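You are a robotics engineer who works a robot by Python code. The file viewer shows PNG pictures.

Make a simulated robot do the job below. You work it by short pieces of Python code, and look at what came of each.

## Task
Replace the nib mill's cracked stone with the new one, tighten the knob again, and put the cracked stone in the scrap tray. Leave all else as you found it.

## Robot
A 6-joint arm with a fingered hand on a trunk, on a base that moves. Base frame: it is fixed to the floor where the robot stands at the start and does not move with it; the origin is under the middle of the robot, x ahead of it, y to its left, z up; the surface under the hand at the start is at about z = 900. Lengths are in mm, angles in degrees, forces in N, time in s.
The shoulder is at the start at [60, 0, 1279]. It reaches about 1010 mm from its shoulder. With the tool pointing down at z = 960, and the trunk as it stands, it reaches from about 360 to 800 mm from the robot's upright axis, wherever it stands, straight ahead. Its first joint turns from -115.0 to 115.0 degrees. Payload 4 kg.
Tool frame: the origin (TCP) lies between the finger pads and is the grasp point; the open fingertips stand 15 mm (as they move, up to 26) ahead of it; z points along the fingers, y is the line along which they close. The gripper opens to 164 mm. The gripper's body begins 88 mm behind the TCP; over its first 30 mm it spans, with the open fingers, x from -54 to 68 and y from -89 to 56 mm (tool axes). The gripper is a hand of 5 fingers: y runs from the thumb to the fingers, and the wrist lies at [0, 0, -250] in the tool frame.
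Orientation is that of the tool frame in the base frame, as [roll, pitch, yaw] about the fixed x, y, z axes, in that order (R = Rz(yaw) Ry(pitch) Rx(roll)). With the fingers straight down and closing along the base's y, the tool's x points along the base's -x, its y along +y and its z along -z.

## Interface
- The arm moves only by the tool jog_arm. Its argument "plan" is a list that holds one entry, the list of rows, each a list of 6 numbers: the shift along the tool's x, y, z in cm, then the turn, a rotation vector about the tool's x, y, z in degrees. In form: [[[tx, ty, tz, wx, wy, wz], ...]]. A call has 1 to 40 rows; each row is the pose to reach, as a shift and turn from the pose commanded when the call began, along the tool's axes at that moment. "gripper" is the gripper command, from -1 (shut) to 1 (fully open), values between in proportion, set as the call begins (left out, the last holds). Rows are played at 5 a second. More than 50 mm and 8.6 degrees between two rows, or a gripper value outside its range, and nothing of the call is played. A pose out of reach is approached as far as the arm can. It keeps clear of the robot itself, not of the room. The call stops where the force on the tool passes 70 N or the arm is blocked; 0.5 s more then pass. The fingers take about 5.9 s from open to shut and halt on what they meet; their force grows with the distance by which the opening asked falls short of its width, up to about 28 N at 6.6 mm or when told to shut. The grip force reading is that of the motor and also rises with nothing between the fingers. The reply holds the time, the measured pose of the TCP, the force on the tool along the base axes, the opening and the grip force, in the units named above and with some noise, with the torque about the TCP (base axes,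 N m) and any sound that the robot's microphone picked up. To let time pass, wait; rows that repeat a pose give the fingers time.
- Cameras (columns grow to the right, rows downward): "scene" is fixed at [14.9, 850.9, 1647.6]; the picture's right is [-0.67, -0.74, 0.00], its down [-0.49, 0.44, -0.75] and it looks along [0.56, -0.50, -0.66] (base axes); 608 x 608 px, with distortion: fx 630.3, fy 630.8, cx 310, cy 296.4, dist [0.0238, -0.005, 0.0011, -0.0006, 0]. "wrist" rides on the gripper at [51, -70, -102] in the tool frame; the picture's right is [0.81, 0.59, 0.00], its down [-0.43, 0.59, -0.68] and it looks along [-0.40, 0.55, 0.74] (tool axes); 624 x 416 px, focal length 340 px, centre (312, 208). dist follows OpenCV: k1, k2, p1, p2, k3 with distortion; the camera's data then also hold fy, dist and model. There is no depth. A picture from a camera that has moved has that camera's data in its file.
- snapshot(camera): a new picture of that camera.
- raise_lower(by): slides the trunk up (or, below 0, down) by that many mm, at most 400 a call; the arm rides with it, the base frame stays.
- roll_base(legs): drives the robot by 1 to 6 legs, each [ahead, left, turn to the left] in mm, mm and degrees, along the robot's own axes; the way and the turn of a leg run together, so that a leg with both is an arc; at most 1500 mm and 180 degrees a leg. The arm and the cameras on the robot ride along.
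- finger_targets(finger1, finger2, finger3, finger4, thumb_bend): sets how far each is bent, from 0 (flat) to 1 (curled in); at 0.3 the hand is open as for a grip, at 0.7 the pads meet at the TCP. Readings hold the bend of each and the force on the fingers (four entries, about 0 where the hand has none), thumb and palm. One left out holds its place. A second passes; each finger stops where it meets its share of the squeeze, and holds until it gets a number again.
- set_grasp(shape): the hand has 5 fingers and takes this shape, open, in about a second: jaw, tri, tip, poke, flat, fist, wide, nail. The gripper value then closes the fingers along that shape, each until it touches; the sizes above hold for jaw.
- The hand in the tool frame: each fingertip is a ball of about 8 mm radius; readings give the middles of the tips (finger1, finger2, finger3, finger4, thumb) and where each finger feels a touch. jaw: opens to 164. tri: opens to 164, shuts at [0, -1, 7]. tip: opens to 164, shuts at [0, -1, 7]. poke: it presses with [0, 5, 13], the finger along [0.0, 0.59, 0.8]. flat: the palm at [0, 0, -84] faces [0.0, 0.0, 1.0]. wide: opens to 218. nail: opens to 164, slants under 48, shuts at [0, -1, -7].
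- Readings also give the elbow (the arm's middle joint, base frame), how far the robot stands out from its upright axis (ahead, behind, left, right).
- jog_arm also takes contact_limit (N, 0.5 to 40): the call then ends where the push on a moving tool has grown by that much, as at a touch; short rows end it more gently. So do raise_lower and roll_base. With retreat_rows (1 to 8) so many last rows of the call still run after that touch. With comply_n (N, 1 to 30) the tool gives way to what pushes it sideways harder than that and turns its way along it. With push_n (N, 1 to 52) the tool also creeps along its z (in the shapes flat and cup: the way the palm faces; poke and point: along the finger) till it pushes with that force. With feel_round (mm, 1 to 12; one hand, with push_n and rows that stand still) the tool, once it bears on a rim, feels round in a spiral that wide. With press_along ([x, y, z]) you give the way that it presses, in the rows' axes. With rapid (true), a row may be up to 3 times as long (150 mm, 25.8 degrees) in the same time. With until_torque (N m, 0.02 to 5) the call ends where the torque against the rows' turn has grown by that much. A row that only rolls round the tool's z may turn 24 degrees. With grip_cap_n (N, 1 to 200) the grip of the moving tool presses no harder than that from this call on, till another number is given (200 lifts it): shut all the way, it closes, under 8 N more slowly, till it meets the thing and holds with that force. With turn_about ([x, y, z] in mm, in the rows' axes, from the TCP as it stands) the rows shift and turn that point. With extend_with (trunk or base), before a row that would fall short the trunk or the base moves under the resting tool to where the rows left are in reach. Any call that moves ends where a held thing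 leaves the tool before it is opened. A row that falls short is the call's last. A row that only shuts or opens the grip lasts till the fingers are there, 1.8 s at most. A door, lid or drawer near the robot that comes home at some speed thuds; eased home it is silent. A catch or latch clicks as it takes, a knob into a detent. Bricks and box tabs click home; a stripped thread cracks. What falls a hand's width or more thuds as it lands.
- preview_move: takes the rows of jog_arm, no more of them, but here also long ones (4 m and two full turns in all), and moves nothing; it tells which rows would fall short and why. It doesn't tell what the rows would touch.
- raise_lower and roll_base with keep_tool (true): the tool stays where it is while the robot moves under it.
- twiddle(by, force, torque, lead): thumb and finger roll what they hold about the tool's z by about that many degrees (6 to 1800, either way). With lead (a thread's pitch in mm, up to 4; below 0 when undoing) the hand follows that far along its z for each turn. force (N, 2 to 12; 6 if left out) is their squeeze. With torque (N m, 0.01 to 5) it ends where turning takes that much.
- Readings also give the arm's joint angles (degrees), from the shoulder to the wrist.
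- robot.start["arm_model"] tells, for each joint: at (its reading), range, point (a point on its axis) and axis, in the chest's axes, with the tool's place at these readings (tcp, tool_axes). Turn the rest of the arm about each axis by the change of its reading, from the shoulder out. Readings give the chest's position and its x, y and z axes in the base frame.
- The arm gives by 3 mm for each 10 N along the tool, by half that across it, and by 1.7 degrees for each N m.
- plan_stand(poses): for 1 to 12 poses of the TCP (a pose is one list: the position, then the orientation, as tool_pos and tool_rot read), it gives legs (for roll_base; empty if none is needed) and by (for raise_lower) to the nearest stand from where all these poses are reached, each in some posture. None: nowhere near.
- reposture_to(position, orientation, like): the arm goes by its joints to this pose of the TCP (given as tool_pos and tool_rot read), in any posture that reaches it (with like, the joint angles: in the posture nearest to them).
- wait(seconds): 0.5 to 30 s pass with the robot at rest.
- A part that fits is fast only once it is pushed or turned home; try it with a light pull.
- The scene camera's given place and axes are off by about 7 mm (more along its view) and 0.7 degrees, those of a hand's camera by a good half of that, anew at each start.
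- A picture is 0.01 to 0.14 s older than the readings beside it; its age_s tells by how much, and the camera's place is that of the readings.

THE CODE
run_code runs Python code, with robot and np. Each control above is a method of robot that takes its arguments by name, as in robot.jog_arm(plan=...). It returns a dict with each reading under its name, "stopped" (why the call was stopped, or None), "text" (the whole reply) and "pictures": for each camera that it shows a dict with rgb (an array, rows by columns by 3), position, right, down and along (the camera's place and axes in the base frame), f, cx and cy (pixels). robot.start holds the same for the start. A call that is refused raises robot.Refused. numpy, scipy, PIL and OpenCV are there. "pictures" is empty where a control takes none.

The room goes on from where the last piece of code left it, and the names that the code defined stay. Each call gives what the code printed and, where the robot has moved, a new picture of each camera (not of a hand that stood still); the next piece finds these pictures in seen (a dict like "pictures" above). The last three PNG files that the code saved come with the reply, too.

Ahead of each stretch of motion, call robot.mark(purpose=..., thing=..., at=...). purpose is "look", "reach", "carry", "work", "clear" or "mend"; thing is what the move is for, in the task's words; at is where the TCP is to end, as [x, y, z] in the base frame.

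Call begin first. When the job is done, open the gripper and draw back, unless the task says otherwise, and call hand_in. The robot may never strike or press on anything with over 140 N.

Request:
begin()

```text
The code runs in /workdir/runs/start0.
time: 0.0
tool_pos: [472.6, 215.0, 1114.7]
tool_rot: [-179.9, -0.1, -180.0]
contact_force: [-0.8, 0.5, -0.6]
moment: [-0.01, -0.02, 0.0]
opening: 164.2
grip_force: 0.1
shape: jaw
bend: [0.3, 0.3, 0.3, 0.3, 0.3]
finger forces: [0.1, 0.1, 0.0, 0.1, 0.1, 0.0]
fingertips: [[84.5, -28.1, 6.8], [53.8, 72.7, 7.5], [-52.9, 73.0, 6.8], [-84.9, -27.7, 6.5], [-1.2, -91.0, 6.8]]
joint angles: [-27.3, 16.3, 0.0, 115.5, 0.0, 48.2, -62.7]
elbow: [180.5, 61.0, 1606.8]
trunk travel left (down, up): [-807.0, 183.0]
robot x, y, heading: [4.9, 3.0, -0.1]
stands out: [570.0, 308.0, 308.0, 308.0]
chest position: [2.2, 2.3, 1278.4]
chest axes: [[1.0, 0.0, -0.0011], [0.0, 1.0, -0.0016], [0.0011, 0.0016, 1.0]]
at 0 s; pictures: scene, wrist
```

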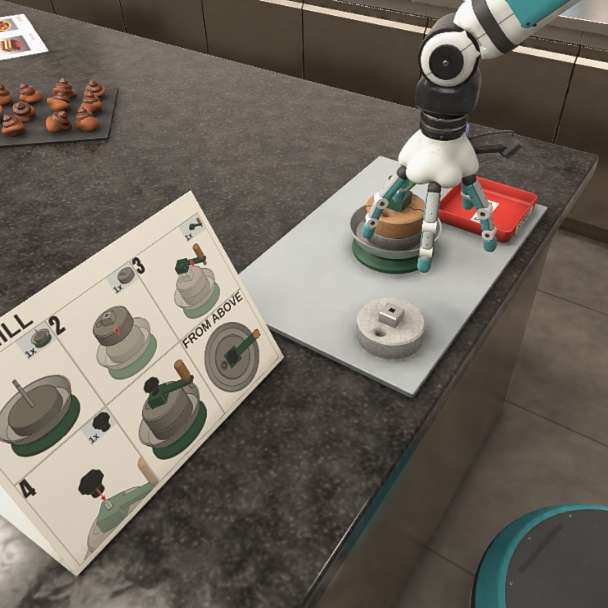

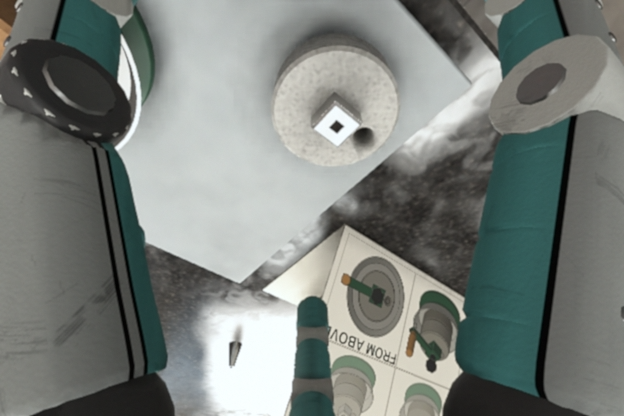

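```python
from PIL import Image
import cv2
print(robot.start.keys())
P=robot.start['pictures']
for k,v in P.items():
    print(k,{a:(b if a!='rgb' else b.shape) for a,b in v.items()})
print(robot.start['arm_model'])
def crop(p,box,s,name):
    im=Image.fromarray(p['rgb']).crop(box)
    im=im.resize((int(im.width*s),int(im.height*s)),Image.BICUBIC); im.save(name)
crop(P['scene'],(0,180,300,590),3.2,'a.png')
crop(P['scene'],(330,140,560,380),4.5,'b.png')
crop(P['wrist'],(250,10,480,416),3,'c.png')
```

```text
dict_keys(['stopped', 'text', 'time', 'tool_pos', 'tool_rot', 'contact_force', 'moment', 'opening', 'grip_force', 'shape', 'bend', 'finger forces', 'fingertips', 'joint angles', 'elbow', 'trunk travel left (down, up)', 'robot x, y, heading', 'stands out', 'chest position', 'chest axes', 'pictures', 'arm_model'])
scene {'position': array([  14.9,  850.9, 1647.6]), 'right': array([-0.6683, -0.7438,  0.    ]), 'down': array([-0.4927,  0.4427, -0.7492]), 'along': array([ 0.5573, -0.5007, -0.6623]), 'f': 630.3, 'cx': 310.0, 'cy': 296.4, 'fy': 630.8, 'dist': array([ 0.0238, -0.005 ,  0.0011, -0.0006,  0.    ]), 'model': 'radial', 'age_s': 0.026, 'rgb': (608, 608, 3)}
wrist {'position': array([ 421.7,  144.7, 1216.3]), 'right': array([-0.8085,  0.5884, -0.0014]), 'down': array([0.4329, 0.5964, 0.676 ]), 'along': array([ 0.3985,  0.546 , -0.737 ]), 'f': 340.4, 'cx': 312.0, 'cy': 208.0, 'age_s': 0.017, 'rgb': (416, 624, 3)}
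{'at': [-27.32, 16.28, 0.0, 115.53, 0.03, 48.17, -62.7], 'range': [[-112.0, 112.0], [-18.0, 155.0], [0.0, 0.0], [2.0, 147.0], [-164.0, 164.0], [-81.0, 81.0], [-172.0, 172.0]], 'point': [[58.7, -1.8, -99.6], [58.6, -2.0, 0.4], [84.9, 11.5, 102.0], [179.4, 60.0, 328.3], [288.2, 116.3, 271.3], [470.4, 210.6, 88.4], [470.5, 210.8, 18.4]], 'axis': [[0.0011, 0.0016, -1.0], [-0.4589, 0.8885, 0.0009], [0.0, 0.0, 0.0], [-0.4589, 0.8885, 0.0009], [0.663, 0.3431, -0.6654], [-0.4586, 0.8886, 0.0013], [0.0012, 0.0021, -1.0]], 'slides': [False, False, False, False, False, False, False], 'tcp': [470.7, 211.1, -161.6], 'tool_axes': [[-1.0, 0.0, -0.0012], [0.0, 1.0, 0.0021], [0.0012, 0.0021, -1.0]]}
at 0 s; pictures: a.png, b.png, c.png
```

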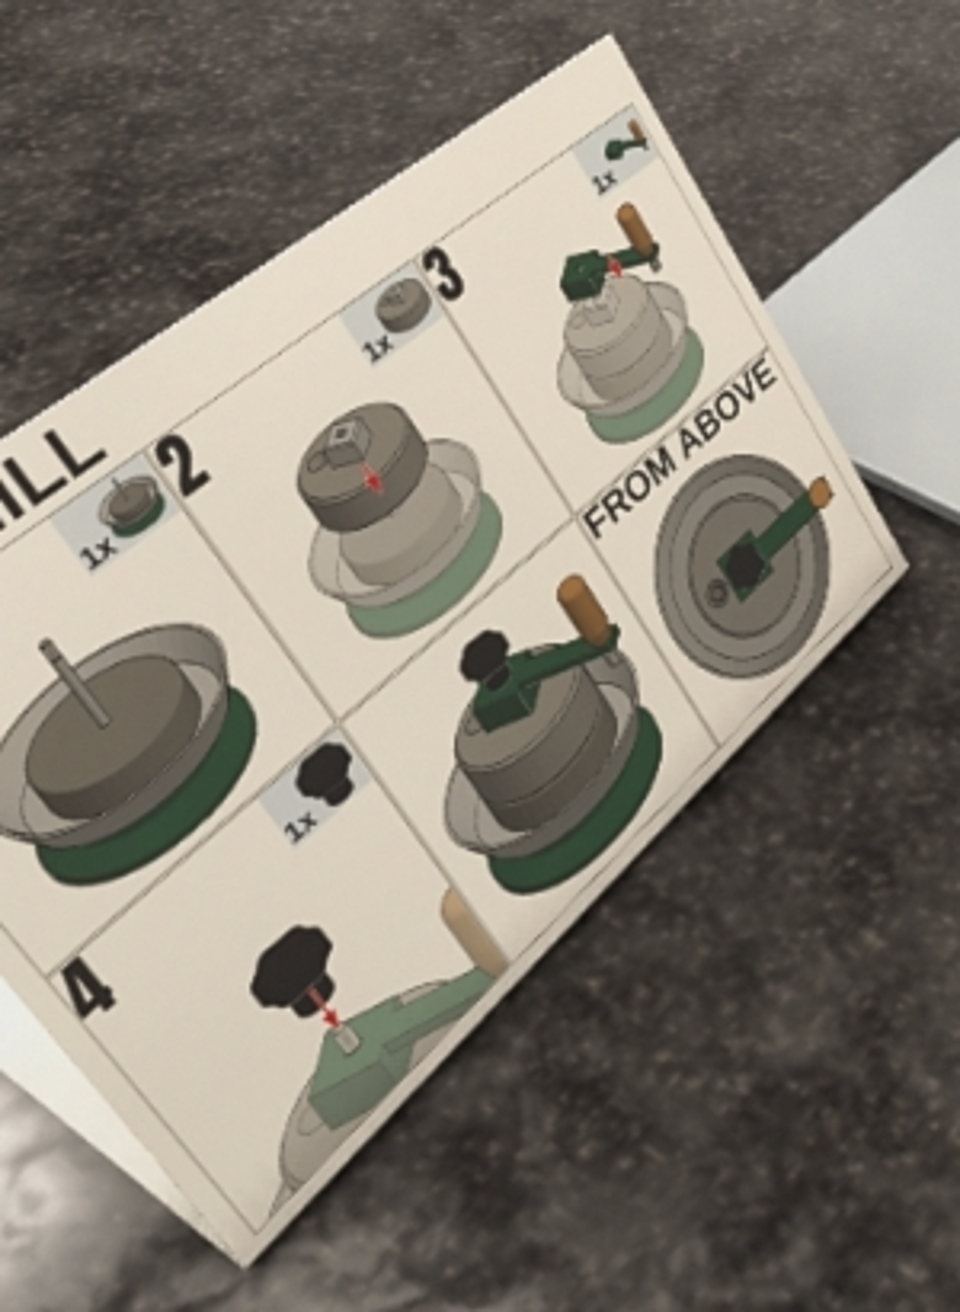

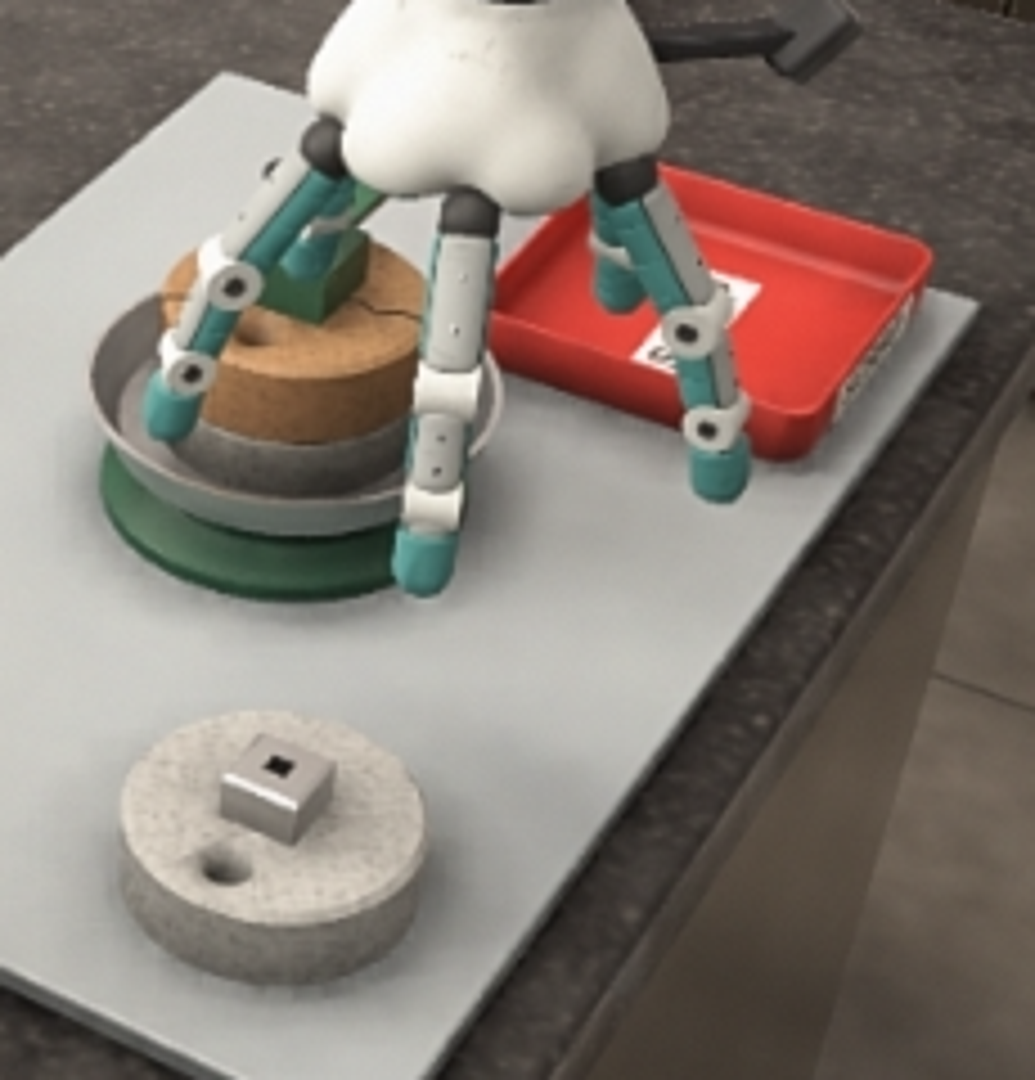

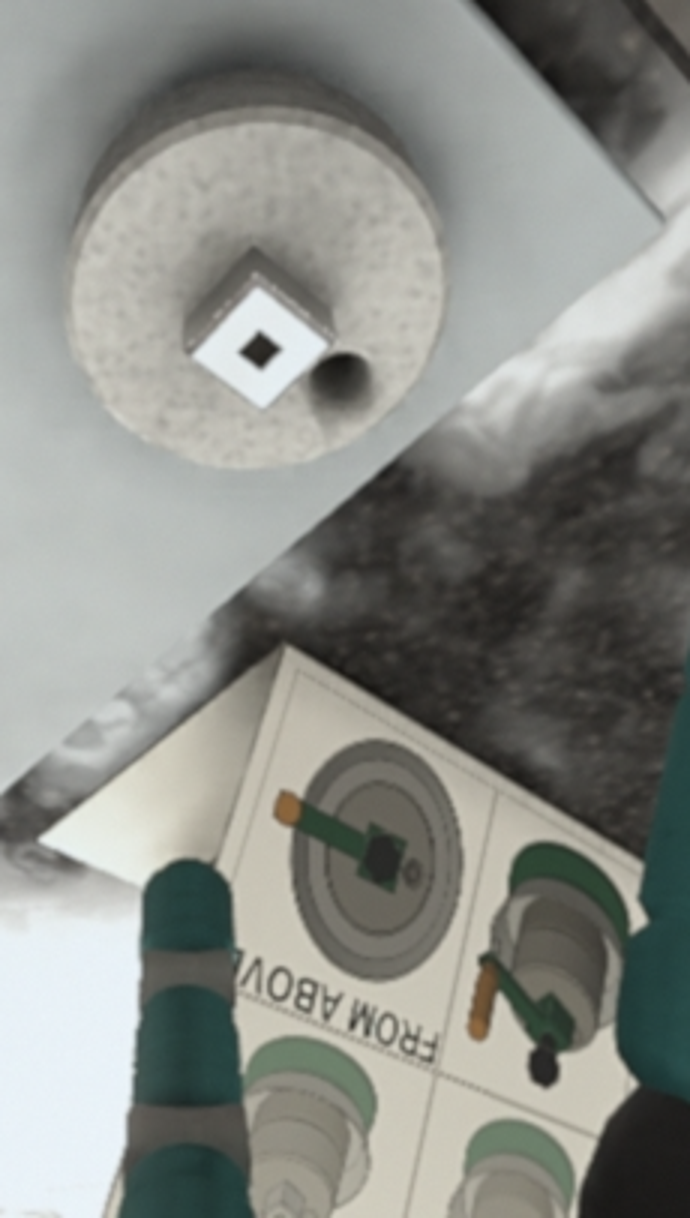

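```python
from scipy.spatial.transform import Rotation as Rot
from scipy.optimize import least_squares
np.set_printoptions(precision=2,suppress=True)
def Kd(p):
    K=np.array([[p['f'],0,p['cx']],[0,p.get('fy',p['f']),p['cy']],[0,0,1.]])
    return K,np.array(p.get('dist',np.zeros(5)),float)
def Rc(p): return np.array([p['right'],p['down'],p['along']])
def ray(p,uv):
    K,d=Kd(p)
    xy=cv2.undistortPoints(np.array([[uv]],float),K,d)[0,0]
    v=Rc(p).T@np.array([xy[0],xy[1],1]); return np.array(p['position'],float),v/np.linalg.norm(v)
def onz(p,uv,z):
    o,v=ray(p,uv); return o+v*(z-o[2])/v[2]
def proj(p,X):
    X=np.atleast_2d(np.array(X,float)); K,d=Kd(p)
    Xc=(X-p['position'])@Rc(p).T
    return cv2.projectPoints(Xc,np.zeros(3),np.zeros(3),K,d)[0][:,0]
def tri(obs):
    A=np.zeros((3,3));b=np.zeros(3)
    for p,uv in obs:
        o,v=ray(p,uv);M=np.eye(3)-np.outer(v,v);A+=M;b+=M@o
    X=np.linalg.solve(A,b)
    return X,[np.round(proj(p,X)[0]-uv,1) for p,uv in obs]
S0,W0=P['scene'],P['wrist']
sb=lambda x,y:(330+x/4.5-.5,140+y/4.5-.5)
wc=lambda x,y:(250+x/3-.5,10+y/3-.5)
print('hole',tri([(S0,sb(279,766)),(W0,wc(260,349))]))
print('feed',tri([(S0,sb(224,864)),(W0,wc(341,381))]))
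print('mat corner',tri([(S0,(413,394)),(W0,wc(663,219))]))
print('mat corner2',onz(W0,(241,282),903))
for uv in [(381,156),(547,207),(413,394)]: print(onz(S0,uv,903))
print('mill base front',onz(S0,sb(290,595),903))
for z in (960,980,1000):print('old top',onz(S0,sb(300,305),z))
for q in [(655,162),(932,250),(810,415),(485,305)]: print(onz(S0,sb(*q),935))
```

```text
hole (array([481.12, 263.64, 970.09]), [array([-2.8, -2. ]), array([ 3.9, -5.8])])
feed (array([473.54, 297.2 , 948.81]), [array([-2.6, -1.9]), array([ 3.3, -4.7])])
mat corner (array([373.6 , 327.92, 909.95]), [array([-3.9, -1.6]), array([ 4.8, -6.2])])
mat corner2 [772.98 438.44 903.  ]
[ 903.76 -175.07  903.  ]
[ 518.7  -276.47  903.  ]
[371.03 320.96 903.  ]
mill base front [588.47 125.01 903.  ]
old top [676.67  29.32 960.  ]
old top [657.43  53.21 980.  ]
old top [ 638.18   77.11 1000.  ]
[ 669.83 -220.26  935.  ]
[ 536.27 -251.18  935.  ]
[497.58 -99.66 935.  ]
[644.95 -62.51 935.  ]
at 0 s; pictures: none, as the robot has not moved
```

```python
def fitc(pts):
    pts=np.array(pts)[:,:2]
    r=least_squares(lambda q:np.linalg.norm(pts-q[:2],axis=1)-q[2],[*pts.mean(0),50]); return r.x,np.abs(r.fun).max()
print(fitc([onz(W0,wc(*q),947) for q in [(68,300),(255,108),(447,290),(258,469),(120,160),(390,155),(390,415),(125,420)]]))
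print(fitc([onz(S0,sb(*q),947) for q in [(120,810),(270,710),(427,825),(275,922),(165,890),(380,895),(170,735)]]))
for z in (980,990,1000,1010): print(z,fitc([onz(S0,sb(*q),z) for q in [(162,295),(200,243),(300,378),(390,362),(225,365),(410,268),(370,240)]]))
print('base',fitc([onz(S0,sb(*q),903) for q in [(100,500),(150,560),(220,590),(300,599),(380,589)]]))
```

```text
(array([486.59, 266.63,  54.35]), np.float64(1.4398236258946895))
(array([475.79, 264.2 ,  54.54]), np.float64(1.6348264821791716))
980 (array([661.34,  51.27,  57.96]), np.float64(1.5000601717397046))
990 (array([651.66,  63.25,  57.09]), np.float64(1.4775907290517125))
1000 (array([641.97,  75.23,  56.22]), np.float64(1.4551212847184942))
1010 (array([632.29,  87.2 ,  55.35]), np.float64(1.4326518409227589))
base (array([643.32,  70.93,  80.27]), np.float64(0.7031068771386799))
at 0 s; pictures: none, as the robot has not moved
```

```python
from scipy.spatial.transform import Slerp
from scipy.interpolate import CubicSpline
last=robot.start; LOG=[]
def Rof(r): return Rot.from_euler('xyz',r['tool_rot'],degrees=True)
def Rdown(yaw): return Rot.from_euler('z',yaw,degrees=True)*Rot.from_matrix(np.diag([-1.,1,-1]))
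def yawof(R):
    y=R.as_matrix()[:,1]; return np.degrees(np.arctan2(-y[0],y[1]))
def show(r,keys=('stopped','time','tool_pos','tool_rot','contact_force','moment','opening','grip_force','finger forces','fingertips','joint angles')):
    global last; last=r
    print(r['text'])
def rows_for(poses,p0=None,R0=None):
    p0=np.array(last['tool_pos']) if p0 is None else p0; R0=Rof(last) if R0 is None else R0
    return [[*(R0.inv().apply(np.array(p)-p0)/10),*np.degrees((R0.inv()*R).as_rotvec())] for p,R in poses]
def bez(pts,t):
    pts=[np.array(p,float) for p in pts]
    while len(pts)>1: pts=[a*(1-t)+b*t for a,b in zip(pts[:-1],pts[1:])]
    return pts[0]
def path(way,R1=None,step=35,astep=7,rad=40,rs=(0,1),nmin=2):
    # polyline with rounded corners, eased
    p0=np.array(last['tool_pos'],float);R0=Rof(last);R1=R0 if R1 is None else R1
    W=[p0]+[np.array(w,float) for w in way]; D=[W[0]]
    for i in range(1,len(W)-1):
        a,b,c=W[i-1],W[i],W[i+1];r=min(rad,np.linalg.norm(b-a)*.5,np.linalg.norm(c-b)*.5)
        s=b+(a-b)/np.linalg.norm(a-b)*r;e=b+(c-b)/np.linalg.norm(c-b)*r
        D+=[bez([s,b,e],t) for t in np.linspace(0,1,12)]
    D=np.array(D+[W[-1]]);L=np.r_[0,np.cumsum(np.linalg.norm(np.diff(D,axis=0),axis=1))]
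    rv=(R0.inv()*R1).as_rotvec();ang=np.degrees(np.linalg.norm(rv))
    n=int(max(nmin,np.ceil(1.25*L[-1]/step),np.ceil(1.25*ang/astep/(rs[1]-rs[0]))))
    out=[]
    for t in np.arange(1,n+1)/n:
        s=.5*t+.5*(3*t*t-2*t**3)
        u=np.clip((s-rs[0])/(rs[1]-rs[0]),0,1)
        out.append((np.array([np.interp(s*L[-1],L,D[:,k]) for k in range(3)]),R0*Rot.from_rotvec(rv*u)))
    return out
def go(way,R1=None,step=35,astep=7,rad=40,rs=(0,1),nmin=2,quiet=False,**kw):
    global last
    rows=rows_for(path(way,R1,step,astep,rad,rs,nmin))
    r=robot.jog_arm(plan=[[list(map(float,x)) for x in rows]],**kw); last=r; LOG.append(r)
    if not quiet: show(r)
    return r
robot.mark(purpose='reach',thing='knob',at=[615,45,1175])
r=go([[500,190,1175],[615,45,1175]],Rdown(0))
print(r['pictures'].keys())
```

```text
time: 3.0
tool_pos: [614.4, 43.4, 1176.3]
tool_rot: [-179.9, -0.1, -180.0]
contact_force: [0.2, -0.3, -0.6]
moment: [-0.01, -0.01, 0.0]
opening: 164.2
grip_force: 0.0
shape: jaw
bend: [0.3, 0.3, 0.3, 0.3, 0.3]
finger forces: [0.0, 0.0, 0.1, 0.1, 0.0, 0.1]
fingertips: [[84.5, -28.1, 6.8], [53.8, 72.7, 7.5], [-52.9, 73.0, 6.8], [-84.9, -27.7, 6.5], [-1.2, -91.0, 6.8]]
joint angles: [-4.4, 24.2, 0.0, 94.2, -0.1, 61.6, -85.5]
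elbow: [240.4, 14.7, 1586.5]
joints allow a turn about the tool's z of: [250.0, -80.0]
trunk travel left (down, up): [-807.0, 183.0]
robot x, y, heading: [4.9, 3.0, -0.1]
stands out: [711.0, 308.0, 308.0, 308.0]
chest position: [2.7, 1.6, 1279.4]
chest axes: [[1.0, 0.0, -0.0015], [0.0, 1.0, -0.001], [0.0015, 0.001, 1.0]]
dict_keys([])
at 3 s; pictures: scene, wrist
```

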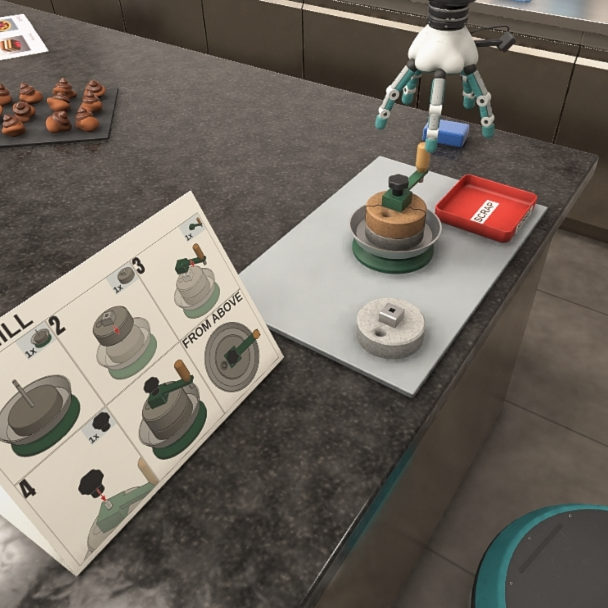

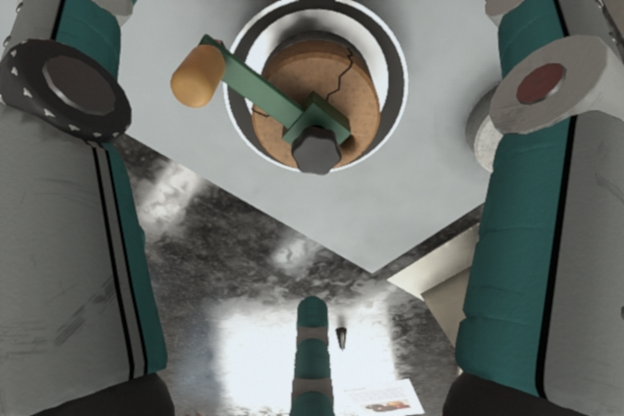

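```python
def snap(cam,n=4):
    ps=[]
    for i in range(n):
        r=robot.snapshot(camera=cam); ps.append(r['pictures'][cam])
    p=dict(ps[0]); p['rgb']=np.mean([q['rgb'].astype(float) for q in ps],0).round().astype(np.uint8)
    for k in ('position','right','down','along'): p[k]=np.mean([q[k] for q in ps],0)
    p['r']=r
    return p
r=robot.snapshot(camera='wrist'); print(r['text'], r.keys())
S1,W1=seen['scene'],seen['wrist']; R1r=last
print({a:b for a,b in W1.items() if a!='rgb'})
print({a:b for a,b in r['pictures']['wrist'].items() if a!='rgb'})
crop(S1,(340,130,460,280),8,'a.png')
crop(W1,(160,0,420,190),5,'b.png')
```

```text
taken dict_keys(['stopped', 'text', 'taken', 'pictures'])
{'position': array([ 564.4,  -28. , 1276.6]), 'right': array([-0.81,  0.59, -0.  ]), 'down': array([0.43, 0.6 , 0.68]), 'along': array([ 0.4 ,  0.55, -0.74]), 'f': 340.4, 'cx': 312.0, 'cy': 208.0, 'age_s': 0.036}
{'position': array([ 564.4,  -28. , 1276.6]), 'right': array([-0.81,  0.59, -0.  ]), 'down': array([0.43, 0.6 , 0.68]), 'along': array([ 0.4 ,  0.55, -0.74]), 'f': 340.4, 'cx': 312.0, 'cy': 208.0, 'age_s': 0.036}
at 3 s; pictures: a.png, b.png
```

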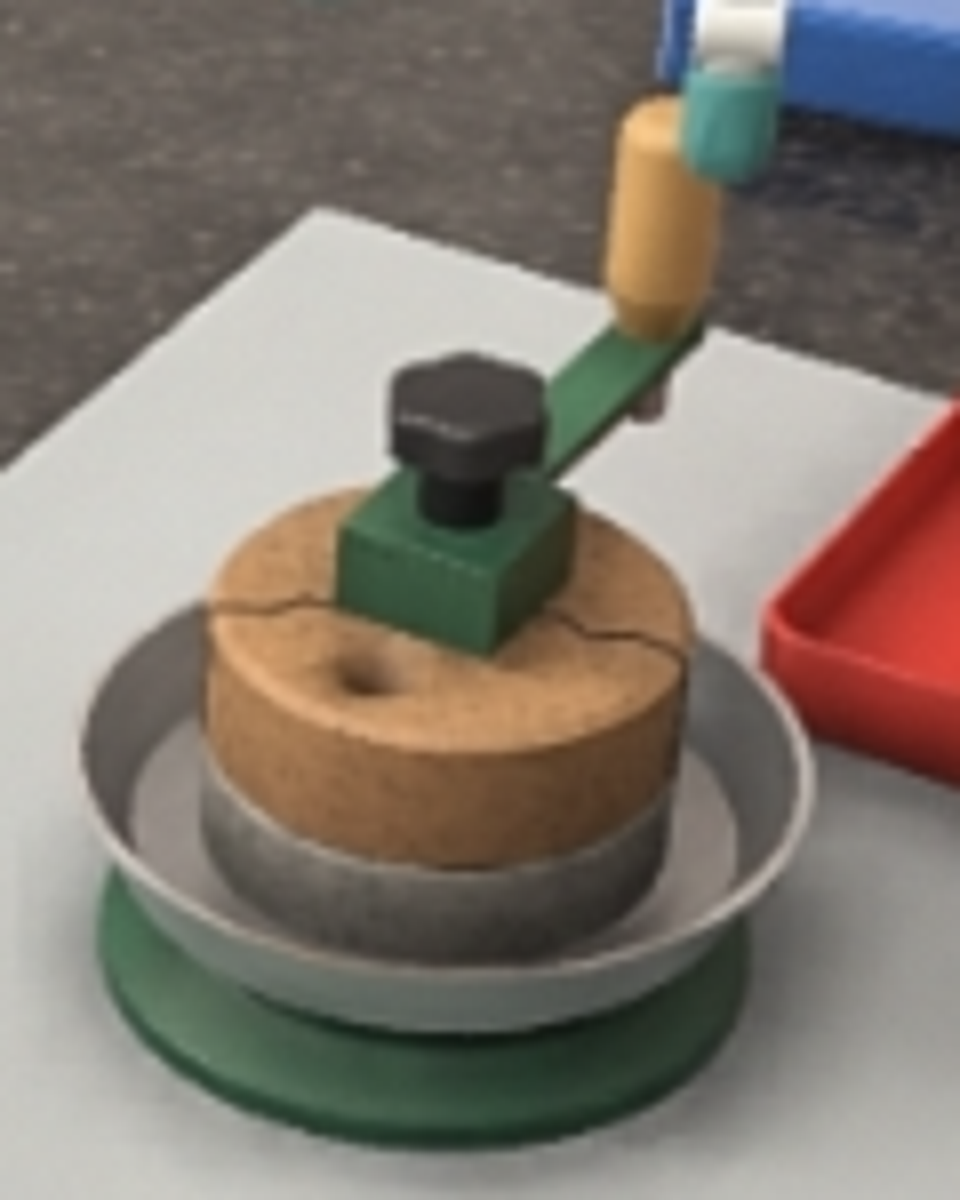

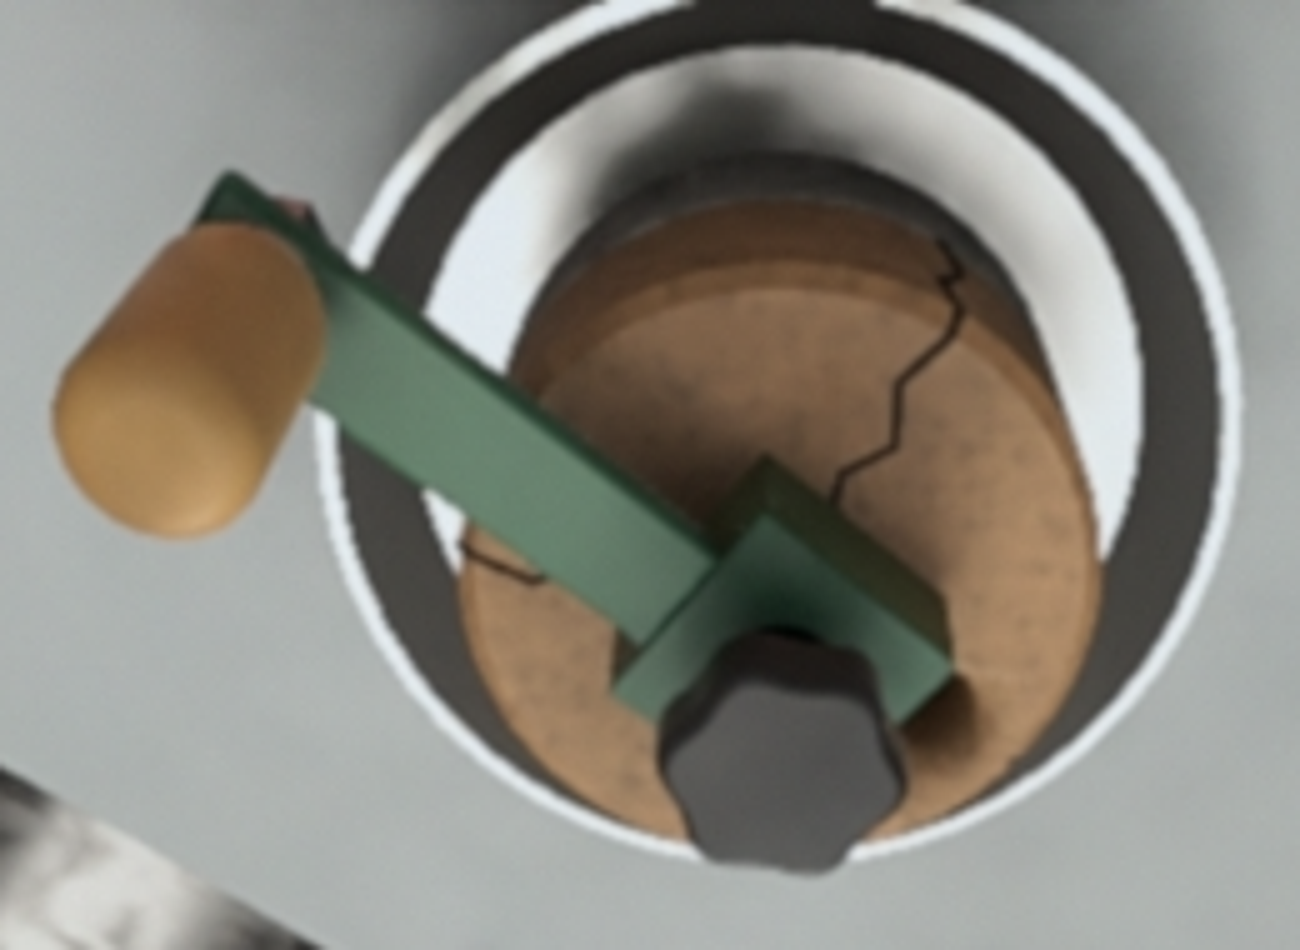

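```python
from PIL import ImageDraw
np.set_printoptions(precision=3,suppress=True)
def view(p,box,s,name,pts=None,lines=None,gain=1,gamma=1):
    a=np.clip(255*(p['rgb']/255.)**gamma*gain,0,255).astype(np.uint8)
    im=Image.fromarray(a).crop(box); im=im.resize((int(im.width*s),int(im.height*s)),Image.BICUBIC)
    d=ImageDraw.Draw(im); T=lambda u:((u[0]+.5-box[0])*s,(u[1]+.5-box[1])*s)
    for u in (pts if pts is not None else []):
        x,y=T(u); d.line([x-6,y,x+6,y],fill='red'); d.line([x,y-6,x,y+6],fill='red')
    for L in (lines or []): d.line([T(u) for u in L],fill='yellow')
    im.save(name)
def tips(r): return np.array(r['tool_pos'])+Rof(r).apply(np.array(r['fingertips']))
view(S0,(350,170,510,285),8,'a.png',proj(S0,tips(robot.start)))
view(S1,(360,60,520,165),8,'b.png',proj(S1,tips(R1r)))
view(W1,(0,0,624,416),2.2,'c.png',proj(W1,tips(R1r)))
print(proj(S0,tips(robot.start)),proj(S1,tips(R1r)),proj(W1,tips(R1r)))
for W,r in((W0,robot.start),(W1,R1r)):
    print(Rof(r).inv().apply(W['position']-r['tool_pos']),Rof(r).inv().apply(Rc(W)))
```

```text
[[481.859 244.648]
 [418.606 264.732]
 [362.843 230.69 ]
 [393.252 196.593]
 [461.114 203.582]] [[481.424 132.153]
 [426.014 146.128]
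 [376.406 122.762]
 [402.664  98.915]
 [463.082 103.743]] [[516.869 -27.388]
 [502.746 232.81 ]
 [314.854 307.513]
 [130.31  234.626]
 [108.409 -29.86 ]]
[  51.077  -70.477 -101.388] [[ 0.808  0.588  0.002]
 [-0.432  0.595 -0.678]
 [-0.4    0.547  0.735]]
[  50.175  -71.575 -100.088] [[ 0.809  0.588  0.001]
 [-0.432  0.595 -0.678]
 [-0.399  0.548  0.735]]
at 3 s; pictures: a.png, b.png, c.png
```

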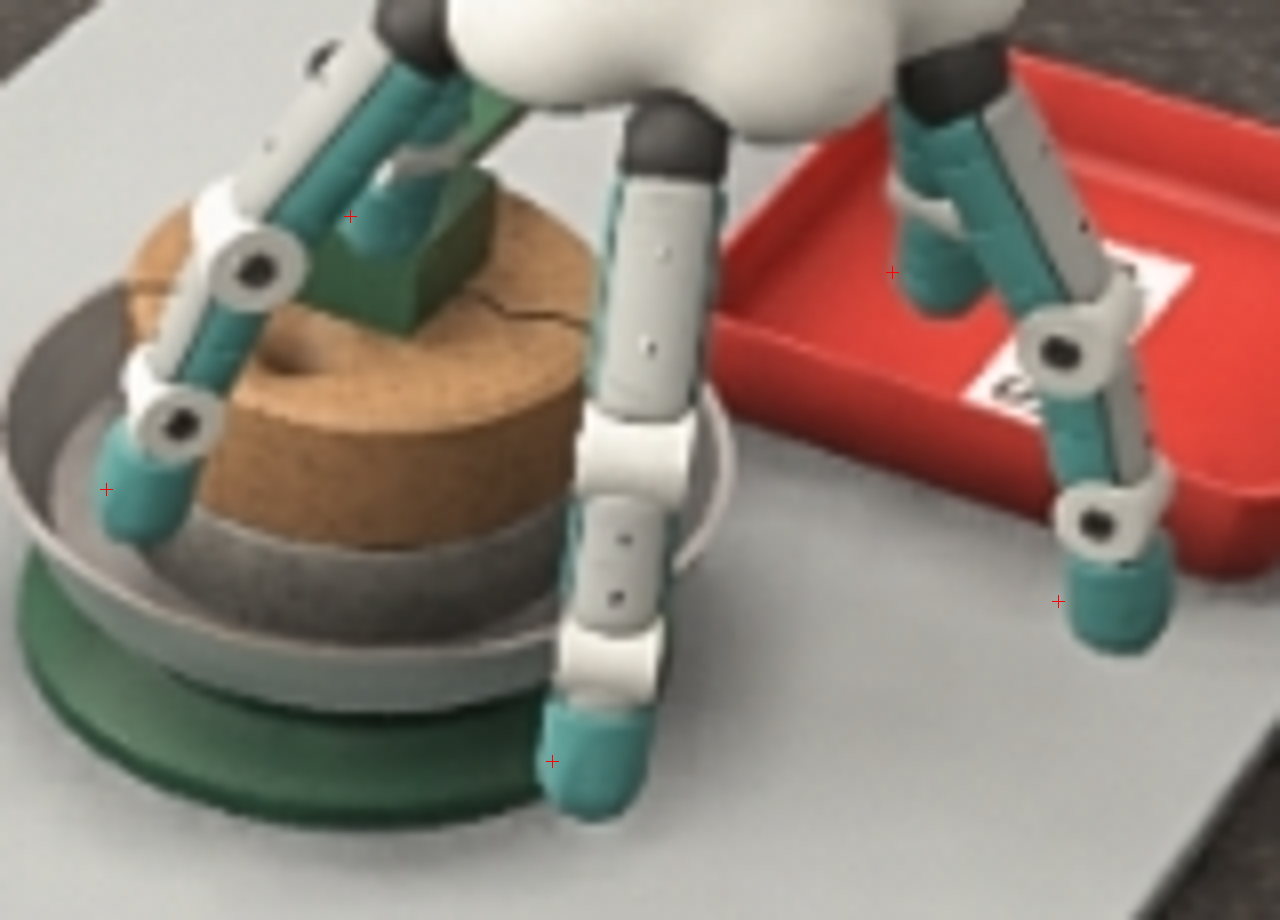

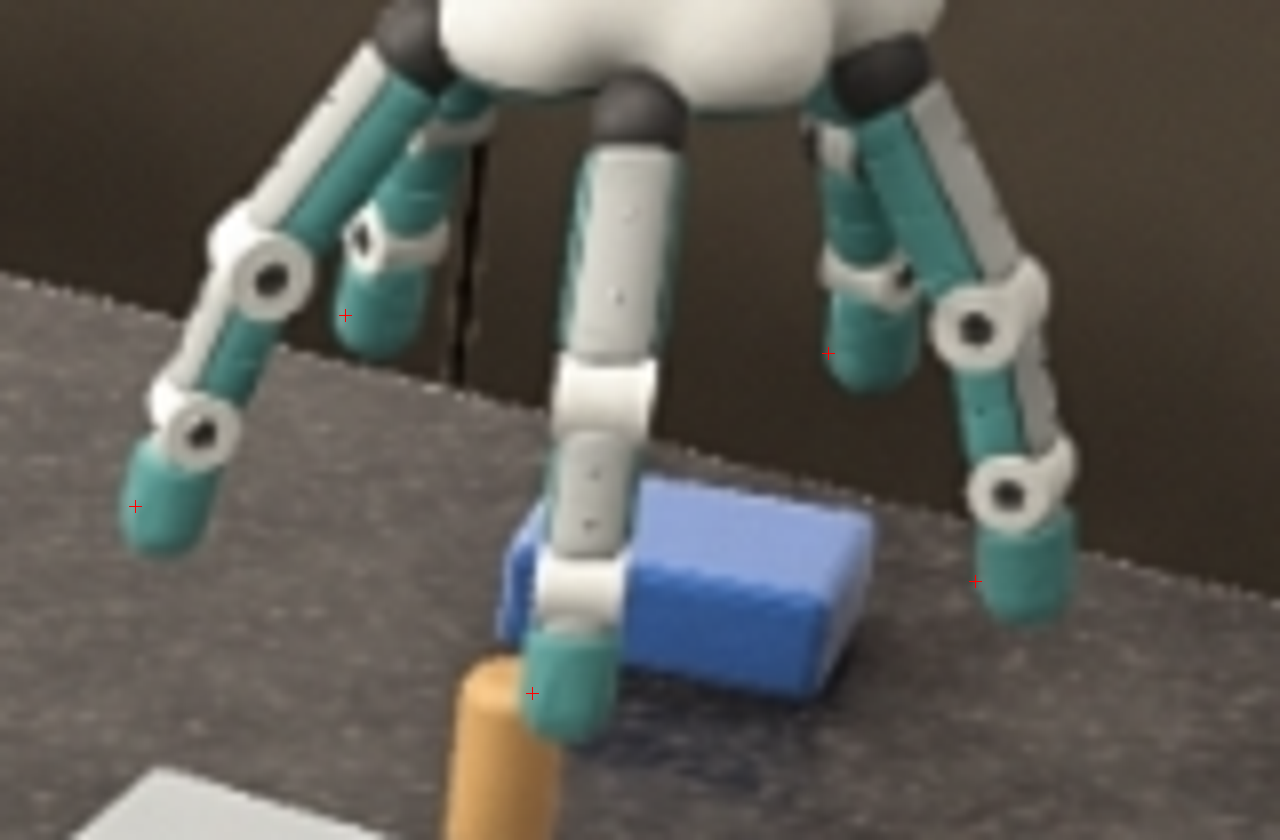

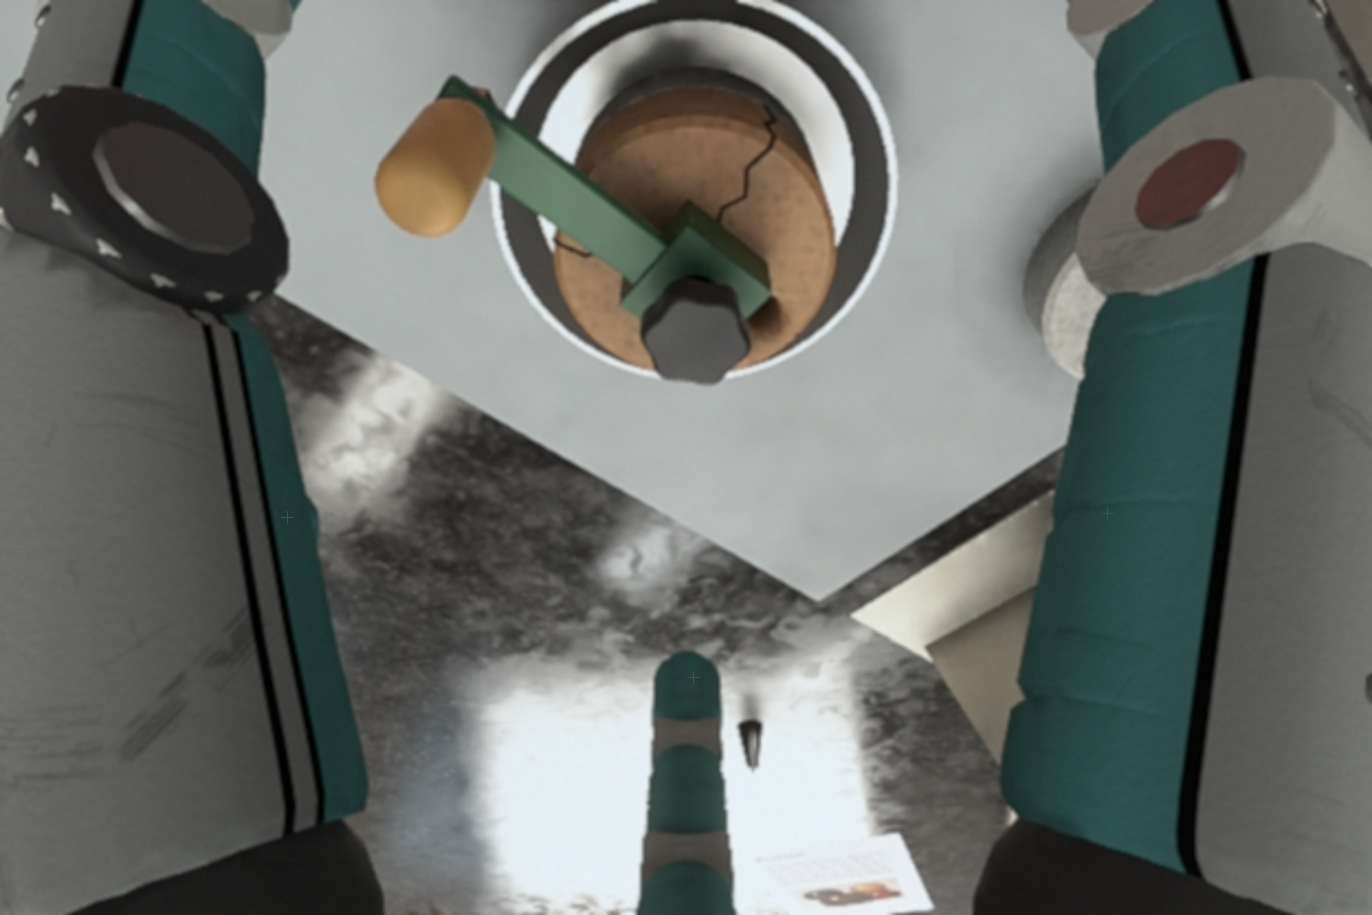

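```python
CT=np.array([51.0,-70.2,-101.6])
RCT=np.mean([Rof(r).inv().apply(Rc(W)) for W,r in((W0,robot.start),(W1,R1r))],0)
c36,s36=np.cos(np.radians(36)),np.sin(np.radians(36)); el=np.arcsin(0.7352)
RCT=np.array([[c36,s36,0],[-s36*np.sin(el),c36*np.sin(el),-np.cos(el)],[-s36*np.cos(el),c36*np.cos(el),np.sin(el)]])
def toolof(W):
    R=Rot.from_matrix(Rc(W).T@RCT); return np.array(W['position'])-R.apply(CT),R
def U(box,s): return lambda x,y:(box[0]+x/s-.5,box[1]+y/s-.5)
CAL=np.zeros(12)
def cor(p,c=None):
    c=CAL if c is None else c
    k=c[:6] if 'dist' in p else c[6:]
    R=Rot.from_matrix(Rc(p)).as_matrix(); q=dict(p)
    q['position']=np.array(p['position'])+R.T@k[:3]
    R=Rot.from_rotvec(np.radians(k[3:])).as_matrix()@R
    q['right'],q['down'],q['along']=R; return q
known=[];pts={}
ft=np.array(robot.start['fingertips'])
a=U((350,170),8);t,R=toolof(W0)
for X,uv in zip(t+R.apply(ft),[(1120,605),(594,768),(143,497),(385,213),(942,270)]): known.append((S0,X,a(*uv),.6))
a=U((360,60),8);t,R=toolof(W1)
for X,uv in zip(t+R.apply(ft),[(1026,580),(570,697),(165,513),(378,316),(873,350)]): known.append((S1,X,a(*uv),.6))
w22=U((0,0),2.2)
known.append((W1,t+R.apply(ft[2]),w22(687,683),1.))
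s8=U((340,130),8);w5=U((160,0),5);sa=U((0,180),3.2)
pts['nhole']=[(S0,sb(279,766)),(W0,wc(260,349))]
pts['matA']=[(S0,(412.5,393.5)),(W0,wc(663,219))]
pts['matB']=[(W0,(241,282)),(W1,w22(819,601))]
pts['cardF']=[(W0,wc(286,645)),(S0,sa(909,567))]
pts['cardR']=[(W0,wc(38,840)),(W1,w22(851,615))]
pts['cardT']=[(W1,w22(926,647)),(S0,sa(611,34))]
pts['hub-+']=[(S1,s8(497,573)),(W1,w5(955,669))]
pts['hub--']=[(S1,s8(577,497)),(W1,w5(769,515))]
pts['hubb-+']=[(S1,s8(494,655)),(W1,w5(944,600))]
pts['hubb--']=[(S1,s8(574,577)),(W1,w5(767,453))]
pts['cr1']=[(S1,s8(640,634)),(W1,w5(900,385))]
pts['cr2']=[(S1,s8(595,635)),(W1,w5(893,447))]
pts['knob']=[(S1,s8(467,393)),(W1,w5(783,780))]
def BA(verbose=True):
    global CAL,XP
    names=list(pts); X0=np.array([tri([(cor(p),uv) for p,uv in pts[n]])[0] for n in names])
    def f(x):
        c=x[:12];X=x[12:].reshape(-1,3);r=[c/np.array([4,4,7,.45,.45,.45,2.5,2.5,3.5,.27,.27,.27])]
        cache={}
        def C(p):
            if id(p) not in cache: cache[id(p)]=cor(p,c)
            return cache[id(p)]
        for p,Xk,uv,s in known: r.append((proj(C(p),Xk)[0]-uv)/s)
        for n,Xi in zip(names,X):
            for p,uv in pts[n]: r.append((proj(C(p),Xi)[0]-uv)/(.5 if 'dist' in p else .7))
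        return np.concatenate(r)
    s=least_squares(f,np.r_[CAL,X0.ravel()],loss='soft_l1'); CAL=s.x[:12]
    sd=np.sqrt(np.diag(np.linalg.inv(s.jac.T@s.jac)))
    XP=dict(zip(names,s.x[12:].reshape(-1,3)))
    print('cal',CAL,'\nsd',sd[:12])
    if verbose:
        for i,n in enumerate(names): print(n,XP[n].round(1),sd[12+3*i:15+3*i].round(1),[(proj(cor(p),XP[n])[0]-uv).round(1) for p,uv in pts[n]])
        print([tuple((proj(cor(p),X)[0]-uv).round(1).tolist()) for p,X,uv,s in known])
BA()
```

```text
cal [ 0.338  4.627 18.553 -0.455  0.281  0.022  0.487 -3.89  -2.325  0.077
  0.022 -0.248] 
sd [2.929 3.93  5.691 0.263 0.196 0.176 1.043 1.339 1.828 0.266 0.244 0.274]
nhole [483.9 263.7 968.5] [0.9 1.  1.7] [array([0.2, 0.2]), array([-0.1,  0.2])]
matA [376.9 327.  912.6] [1.2 1.4 2. ] [array([0.5, 0.1]), array([-0.2,  0.4])]
matB [767.4 432.3 905.9] [3.  3.2 3.4] [array([0. , 0.4]), array([-0. , -0.5])]
cardF [567.4 417.6 906.6] [1.7 1.9 2.7] [array([ 0.6, -1.3]), array([-0.4, -0.5])]
cardR [757.3 469.3 903.1] [3.2 3.6 3.6] [array([0. , 0.2]), array([-0. , -0.3])]
cardT [ 738.7  442.1 1140. ] [2.  2.1 3.2] [array([ -0.5, 125.5]), array([0.2, 1.1])]
hub-+ [ 618.9  100.5 1034.6] [0.9 1.  1.3] [array([-0.1, -0.1]), array([ 0.1, -0.1])]
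hub-- [ 628.2   62.4 1033.3] [0.9 1.1 1.5] [array([0.3, 0.2]), array([-0.1,  0.2])]
hubb-+ [ 618.4   99.6 1013.5] [1.  1.1 1.5] [array([-0.3, -0.2]), array([ 0.1, -0.3])]
hubb-- [ 627.8   61.7 1012.7] [1.  1.1 1.6] [array([-0.1, -0. ]), array([ 0. , -0.1])]
cr1 [ 605.    65.8 1010.6] [1.  1.1 1.6] [array([-0.3, -0.2]), array([ 0.1, -0.2])]
cr2 [ 611.3   73.5 1010.6] [1.  1.1 1.5] [array([-0.3, -0.1]), array([ 0.1, -0.2])]
knob [ 643.1   86.2 1062.5] [0.9 1.  1.3] [array([0.3, 0.2]), array([-0.1,  0.2])]
[(-0.9, 0.2), (0.2, 0.2), (-0.4, -0.5), (0.3, 0.6), (-0.1, 0.5), (-0.4, -0.1), (0.4, -0.7), (0.5, -1.0), (0.4, -0.2), (-0.1, 0.2), (0.2, -0.5)]
at 3 s; pictures: none, as the robot has not moved
```

```python
del pts['cardT']; BA()
w=cor(W1);s=cor(S1);w0=cor(W0)
zk=XP['knob'][2]
lob=[onz(w,w5(*q),zk-2) for q in [(662,765),(745,688),(862,695),(906,790),(825,873),(705,860)]]
c,e=fitc(lob);print(c,e,[round(np.degrees(np.arctan2(*(p[:2]-c[:2])[::-1])),1) for p in lob])
zh=1033.5
H=[onz(w,w5(*q),zh) for q in [(955,669),(769,515),(612,688)]];print(H,(H[0]+H[2])/2)
for a_,b_ in((0,1),(1,2)):
    d=H[b_]-H[a_];print(np.linalg.norm(d),np.degrees(np.arctan2(d[1],d[0])))
print('handle top',tri([(s,s8(668,122)),(w,w5(160,450))]))
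print('arm end',tri([(s,s8(702,322)),(w,w5(222,182))]))
print('arm root',[onz(w,w5(*q),1031) for q in [(712,562),(638,642)]])
B=[onz(w0,wc(*q),XP['nhole'][2]) for q in [(191,351),(259,286),(330,345),(263,409)]];print(np.array(B))
for i in range(4):
    d=B[(i+1)%4]-B[i];print(np.linalg.norm(d),np.degrees(np.arctan2(d[1],d[0])))
B=[onz(w0,wc(*q),XP['nhole'][2]) for q in [(238,350),(260,329),(282,348),(261,370)]]
for i in range(4):
    d=B[(i+1)%4]-B[i];print(np.linalg.norm(d),np.degrees(np.arctan2(d[1],d[0])))
```

```text
cal [ 2.744  0.947 10.407 -0.221  0.539 -0.207  0.328 -2.395 -0.197 -0.235
 -0.003 -0.056] 
sd [3.342 2.939 4.789 0.198 0.216 0.164 1.004 1.446 1.605 0.315 0.237 0.211]
nhole [484.8 264.5 967.1] [0.9 0.9 1.5] [array([0.2, 0.1]), array([-0.1,  0.2])]
matA [377.4 327.9 910. ] [1.2 1.3 1.8] [array([0.5, 0.1]), array([-0.2,  0.4])]
matB [767.3 433.  903.1] [3.  3.2 3.5] [array([0. , 0.1]), array([-0. , -0.2])]
cardF [569.1 419.5 904.3] [1.5 1.5 2.1] [array([ 0.2, -0.3]), array([-0.1, -0.1])]
cardR [757.  469.9 900.1] [3.1 3.5 3.7] [array([-0. , -0.1]), array([0. , 0.1])]
hub-+ [ 619.6  100.9 1033.9] [0.9 0.9 1.2] [array([-0.1, -0.1]), array([ 0.1, -0.1])]
hub-- [ 629.    63.  1032.7] [0.9 1.  1.3] [array([0.2, 0.1]), array([-0.1,  0.2])]
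hubb-+ [ 619.1  100.1 1012.6] [0.9 1.  1.3] [array([-0.3, -0.1]), array([ 0.1, -0.2])]
hubb-- [ 628.6   62.2 1011.8] [0.9 1.  1.4] [array([-0.1, -0.1]), array([ 0.1, -0.1])]
cr1 [ 605.9   66.3 1009.6] [1.  1.1 1.4] [array([-0.4, -0.2]), array([ 0.1, -0.3])]
cr2 [ 612.2   74.  1009.6] [1.  1.  1.4] [array([-0.3, -0.2]), array([ 0.1, -0.2])]
knob [ 643.7   86.6 1062.2] [0.9 0.9 1.2] [array([0.3, 0.2]), array([-0.1,  0.3])]
[(-1.3, -0.0), (0.2, 0.2), (0.0, -0.2), (0.6, 0.8), (-0.3, 0.4), (-0.7, -0.1), (0.3, -0.4), (0.8, -0.5), (0.6, 0.0), (-0.2, 0.2), (-0.1, 0.1)]
[644.492  88.353  18.236] 0.8202440045953949 [np.float64(-46.7), np.float64(-106.6), np.float64(-161.9), np.float64(140.8), np.float64(75.5), np.float64(12.8)]
[array([ 619.809,  101.192, 1033.5  ]), array([ 628.639,   62.639, 1033.5  ]), array([ 666.37 ,   71.578, 1033.5  ])] [ 643.089   86.385 1033.5  ]
39.55131215036766 -77.09876259932628
38.77480605052794 13.328387206213499
handle top (array([ 667.175,   -4.151, 1085.779]), [array([0.4, 0.3]), array([-0.8,  1.6])])
arm end (array([ 660.51 ,  -16.839, 1032.585]), [array([0.2, 0.1]), array([-0.2,  0.6])])
arm root [array([ 640.91,   64.61, 1031.  ]), array([ 658.77 ,   68.607, 1031.   ])]
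[[499.984 253.997 967.126]
 [474.967 249.272 967.126]
 [468.815 274.485 967.126]
 [494.247 280.569 967.126]]
25.459119324104353 -169.30491303537715
25.95267839389028 103.7106799645639
26.14909056367401 13.45440867996449
27.18473461472593 -77.81746836199015
8.352075718796314 -168.41061555225883
8.320099229773403 101.84940299823732
8.519958699388996 15.284486711156623
8.869811742973132 -79.1367831716921
at 3 s; pictures: none, as the robot has not moved
```

```python
MC=np.array([643.5,86.7])
robot.mark(purpose='reach',thing='knob',at=[643.5,86.7,1060])
r=robot.set_grasp(shape='tip');show(r)
```

```text
time: 3.9
tool_pos: [614.6, 43.4, 1176.2]
tool_rot: [-179.9, -0.1, -180.0]
contact_force: [-0.1, 0.0, -0.3]
moment: [0.01, -0.01, 0.01]
opening: 164.2
grip_force: 0.0
shape: tip
bend: [0.0, 0.3, 0.3, 0.0, 0.26]
finger forces: [0.1, 0.0, 0.0, 0.0, 0.0, 0.1]
fingertips: [[112.6, -36.7, -9.8], [53.8, 72.7, 7.5], [-52.9, 73.0, 6.8], [-111.8, -35.3, -9.7], [-1.2, -91.0, 6.8]]
joint angles: [-4.4, 24.2, 0.0, 94.2, -0.1, 61.6, -85.5]
elbow: [240.4, 14.7, 1586.5]
trunk travel left (down, up): [-807.0, 183.0]
robot x, y, heading: [4.9, 3.0, -0.1]
stands out: [740.0, 308.0, 308.0, 308.0]
chest position: [2.8, 1.6, 1279.4]
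chest axes: [[1.0, 0.0, -0.0016], [0.0, 1.0, -0.001], [0.0016, 0.001, 1.0]]
at 4 s; pictures: scene, wrist
```

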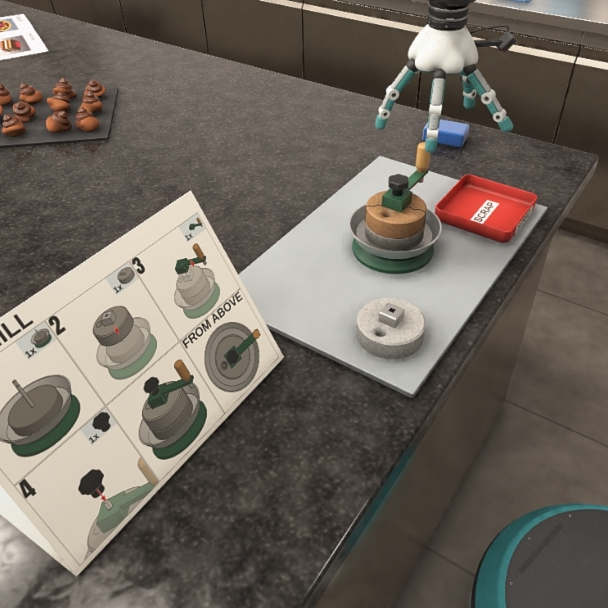

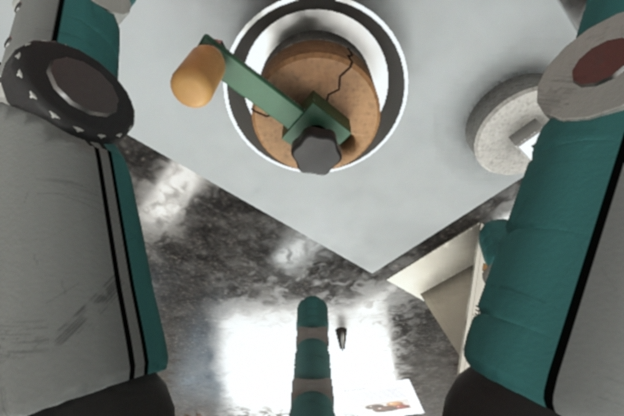

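```python
W1b=seen['wrist'];S1b=seen['scene']
G=lambda mm:float(np.clip(-1+2*mm/164.,-1,1))
r=go([[640,82,1160],[*MC,1118]],Rdown(13),step=7,gripper=G(60))
```

```text
time: 7.4
tool_pos: [644.1, 87.5, 1117.9]
tool_rot: [180.0, 0.2, -166.9]
contact_force: [-0.4, -0.6, -0.4]
moment: [-0.02, -0.02, 0.02]
opening: 62.9
grip_force: 0.0
shape: tip
bend: [0.0, 0.55, 0.55, 0.0, 0.55]
finger forces: [0.0, 0.1, 0.1, 0.0, 0.1, 0.1]
fingertips: [[109.5, -36.2, -8.4], [22.9, 31.5, 6.3], [-22.3, 31.0, 5.5], [-109.6, -36.0, -7.5], [-0.4, -38.0, 6.1]]
joint angles: [-8.4, 33.0, 0.0, 89.5, 0.1, 57.2, -94.8]
elbow: [281.0, 35.0, 1553.1]
joints allow a turn about the tool's z of: [260.0, -70.0]
trunk travel left (down, up): [-807.0, 183.0]
robot x, y, heading: [4.9, 3.0, -0.1]
stands out: [771.0, 308.0, 308.0, 308.0]
chest position: [3.1, 1.8, 1279.4]
chest axes: [[1.0, 0.0, -0.0018], [0.0, 1.0, -0.0012], [0.0018, 0.0012, 1.0]]
at 7 s; pictures: scene, wrist
```

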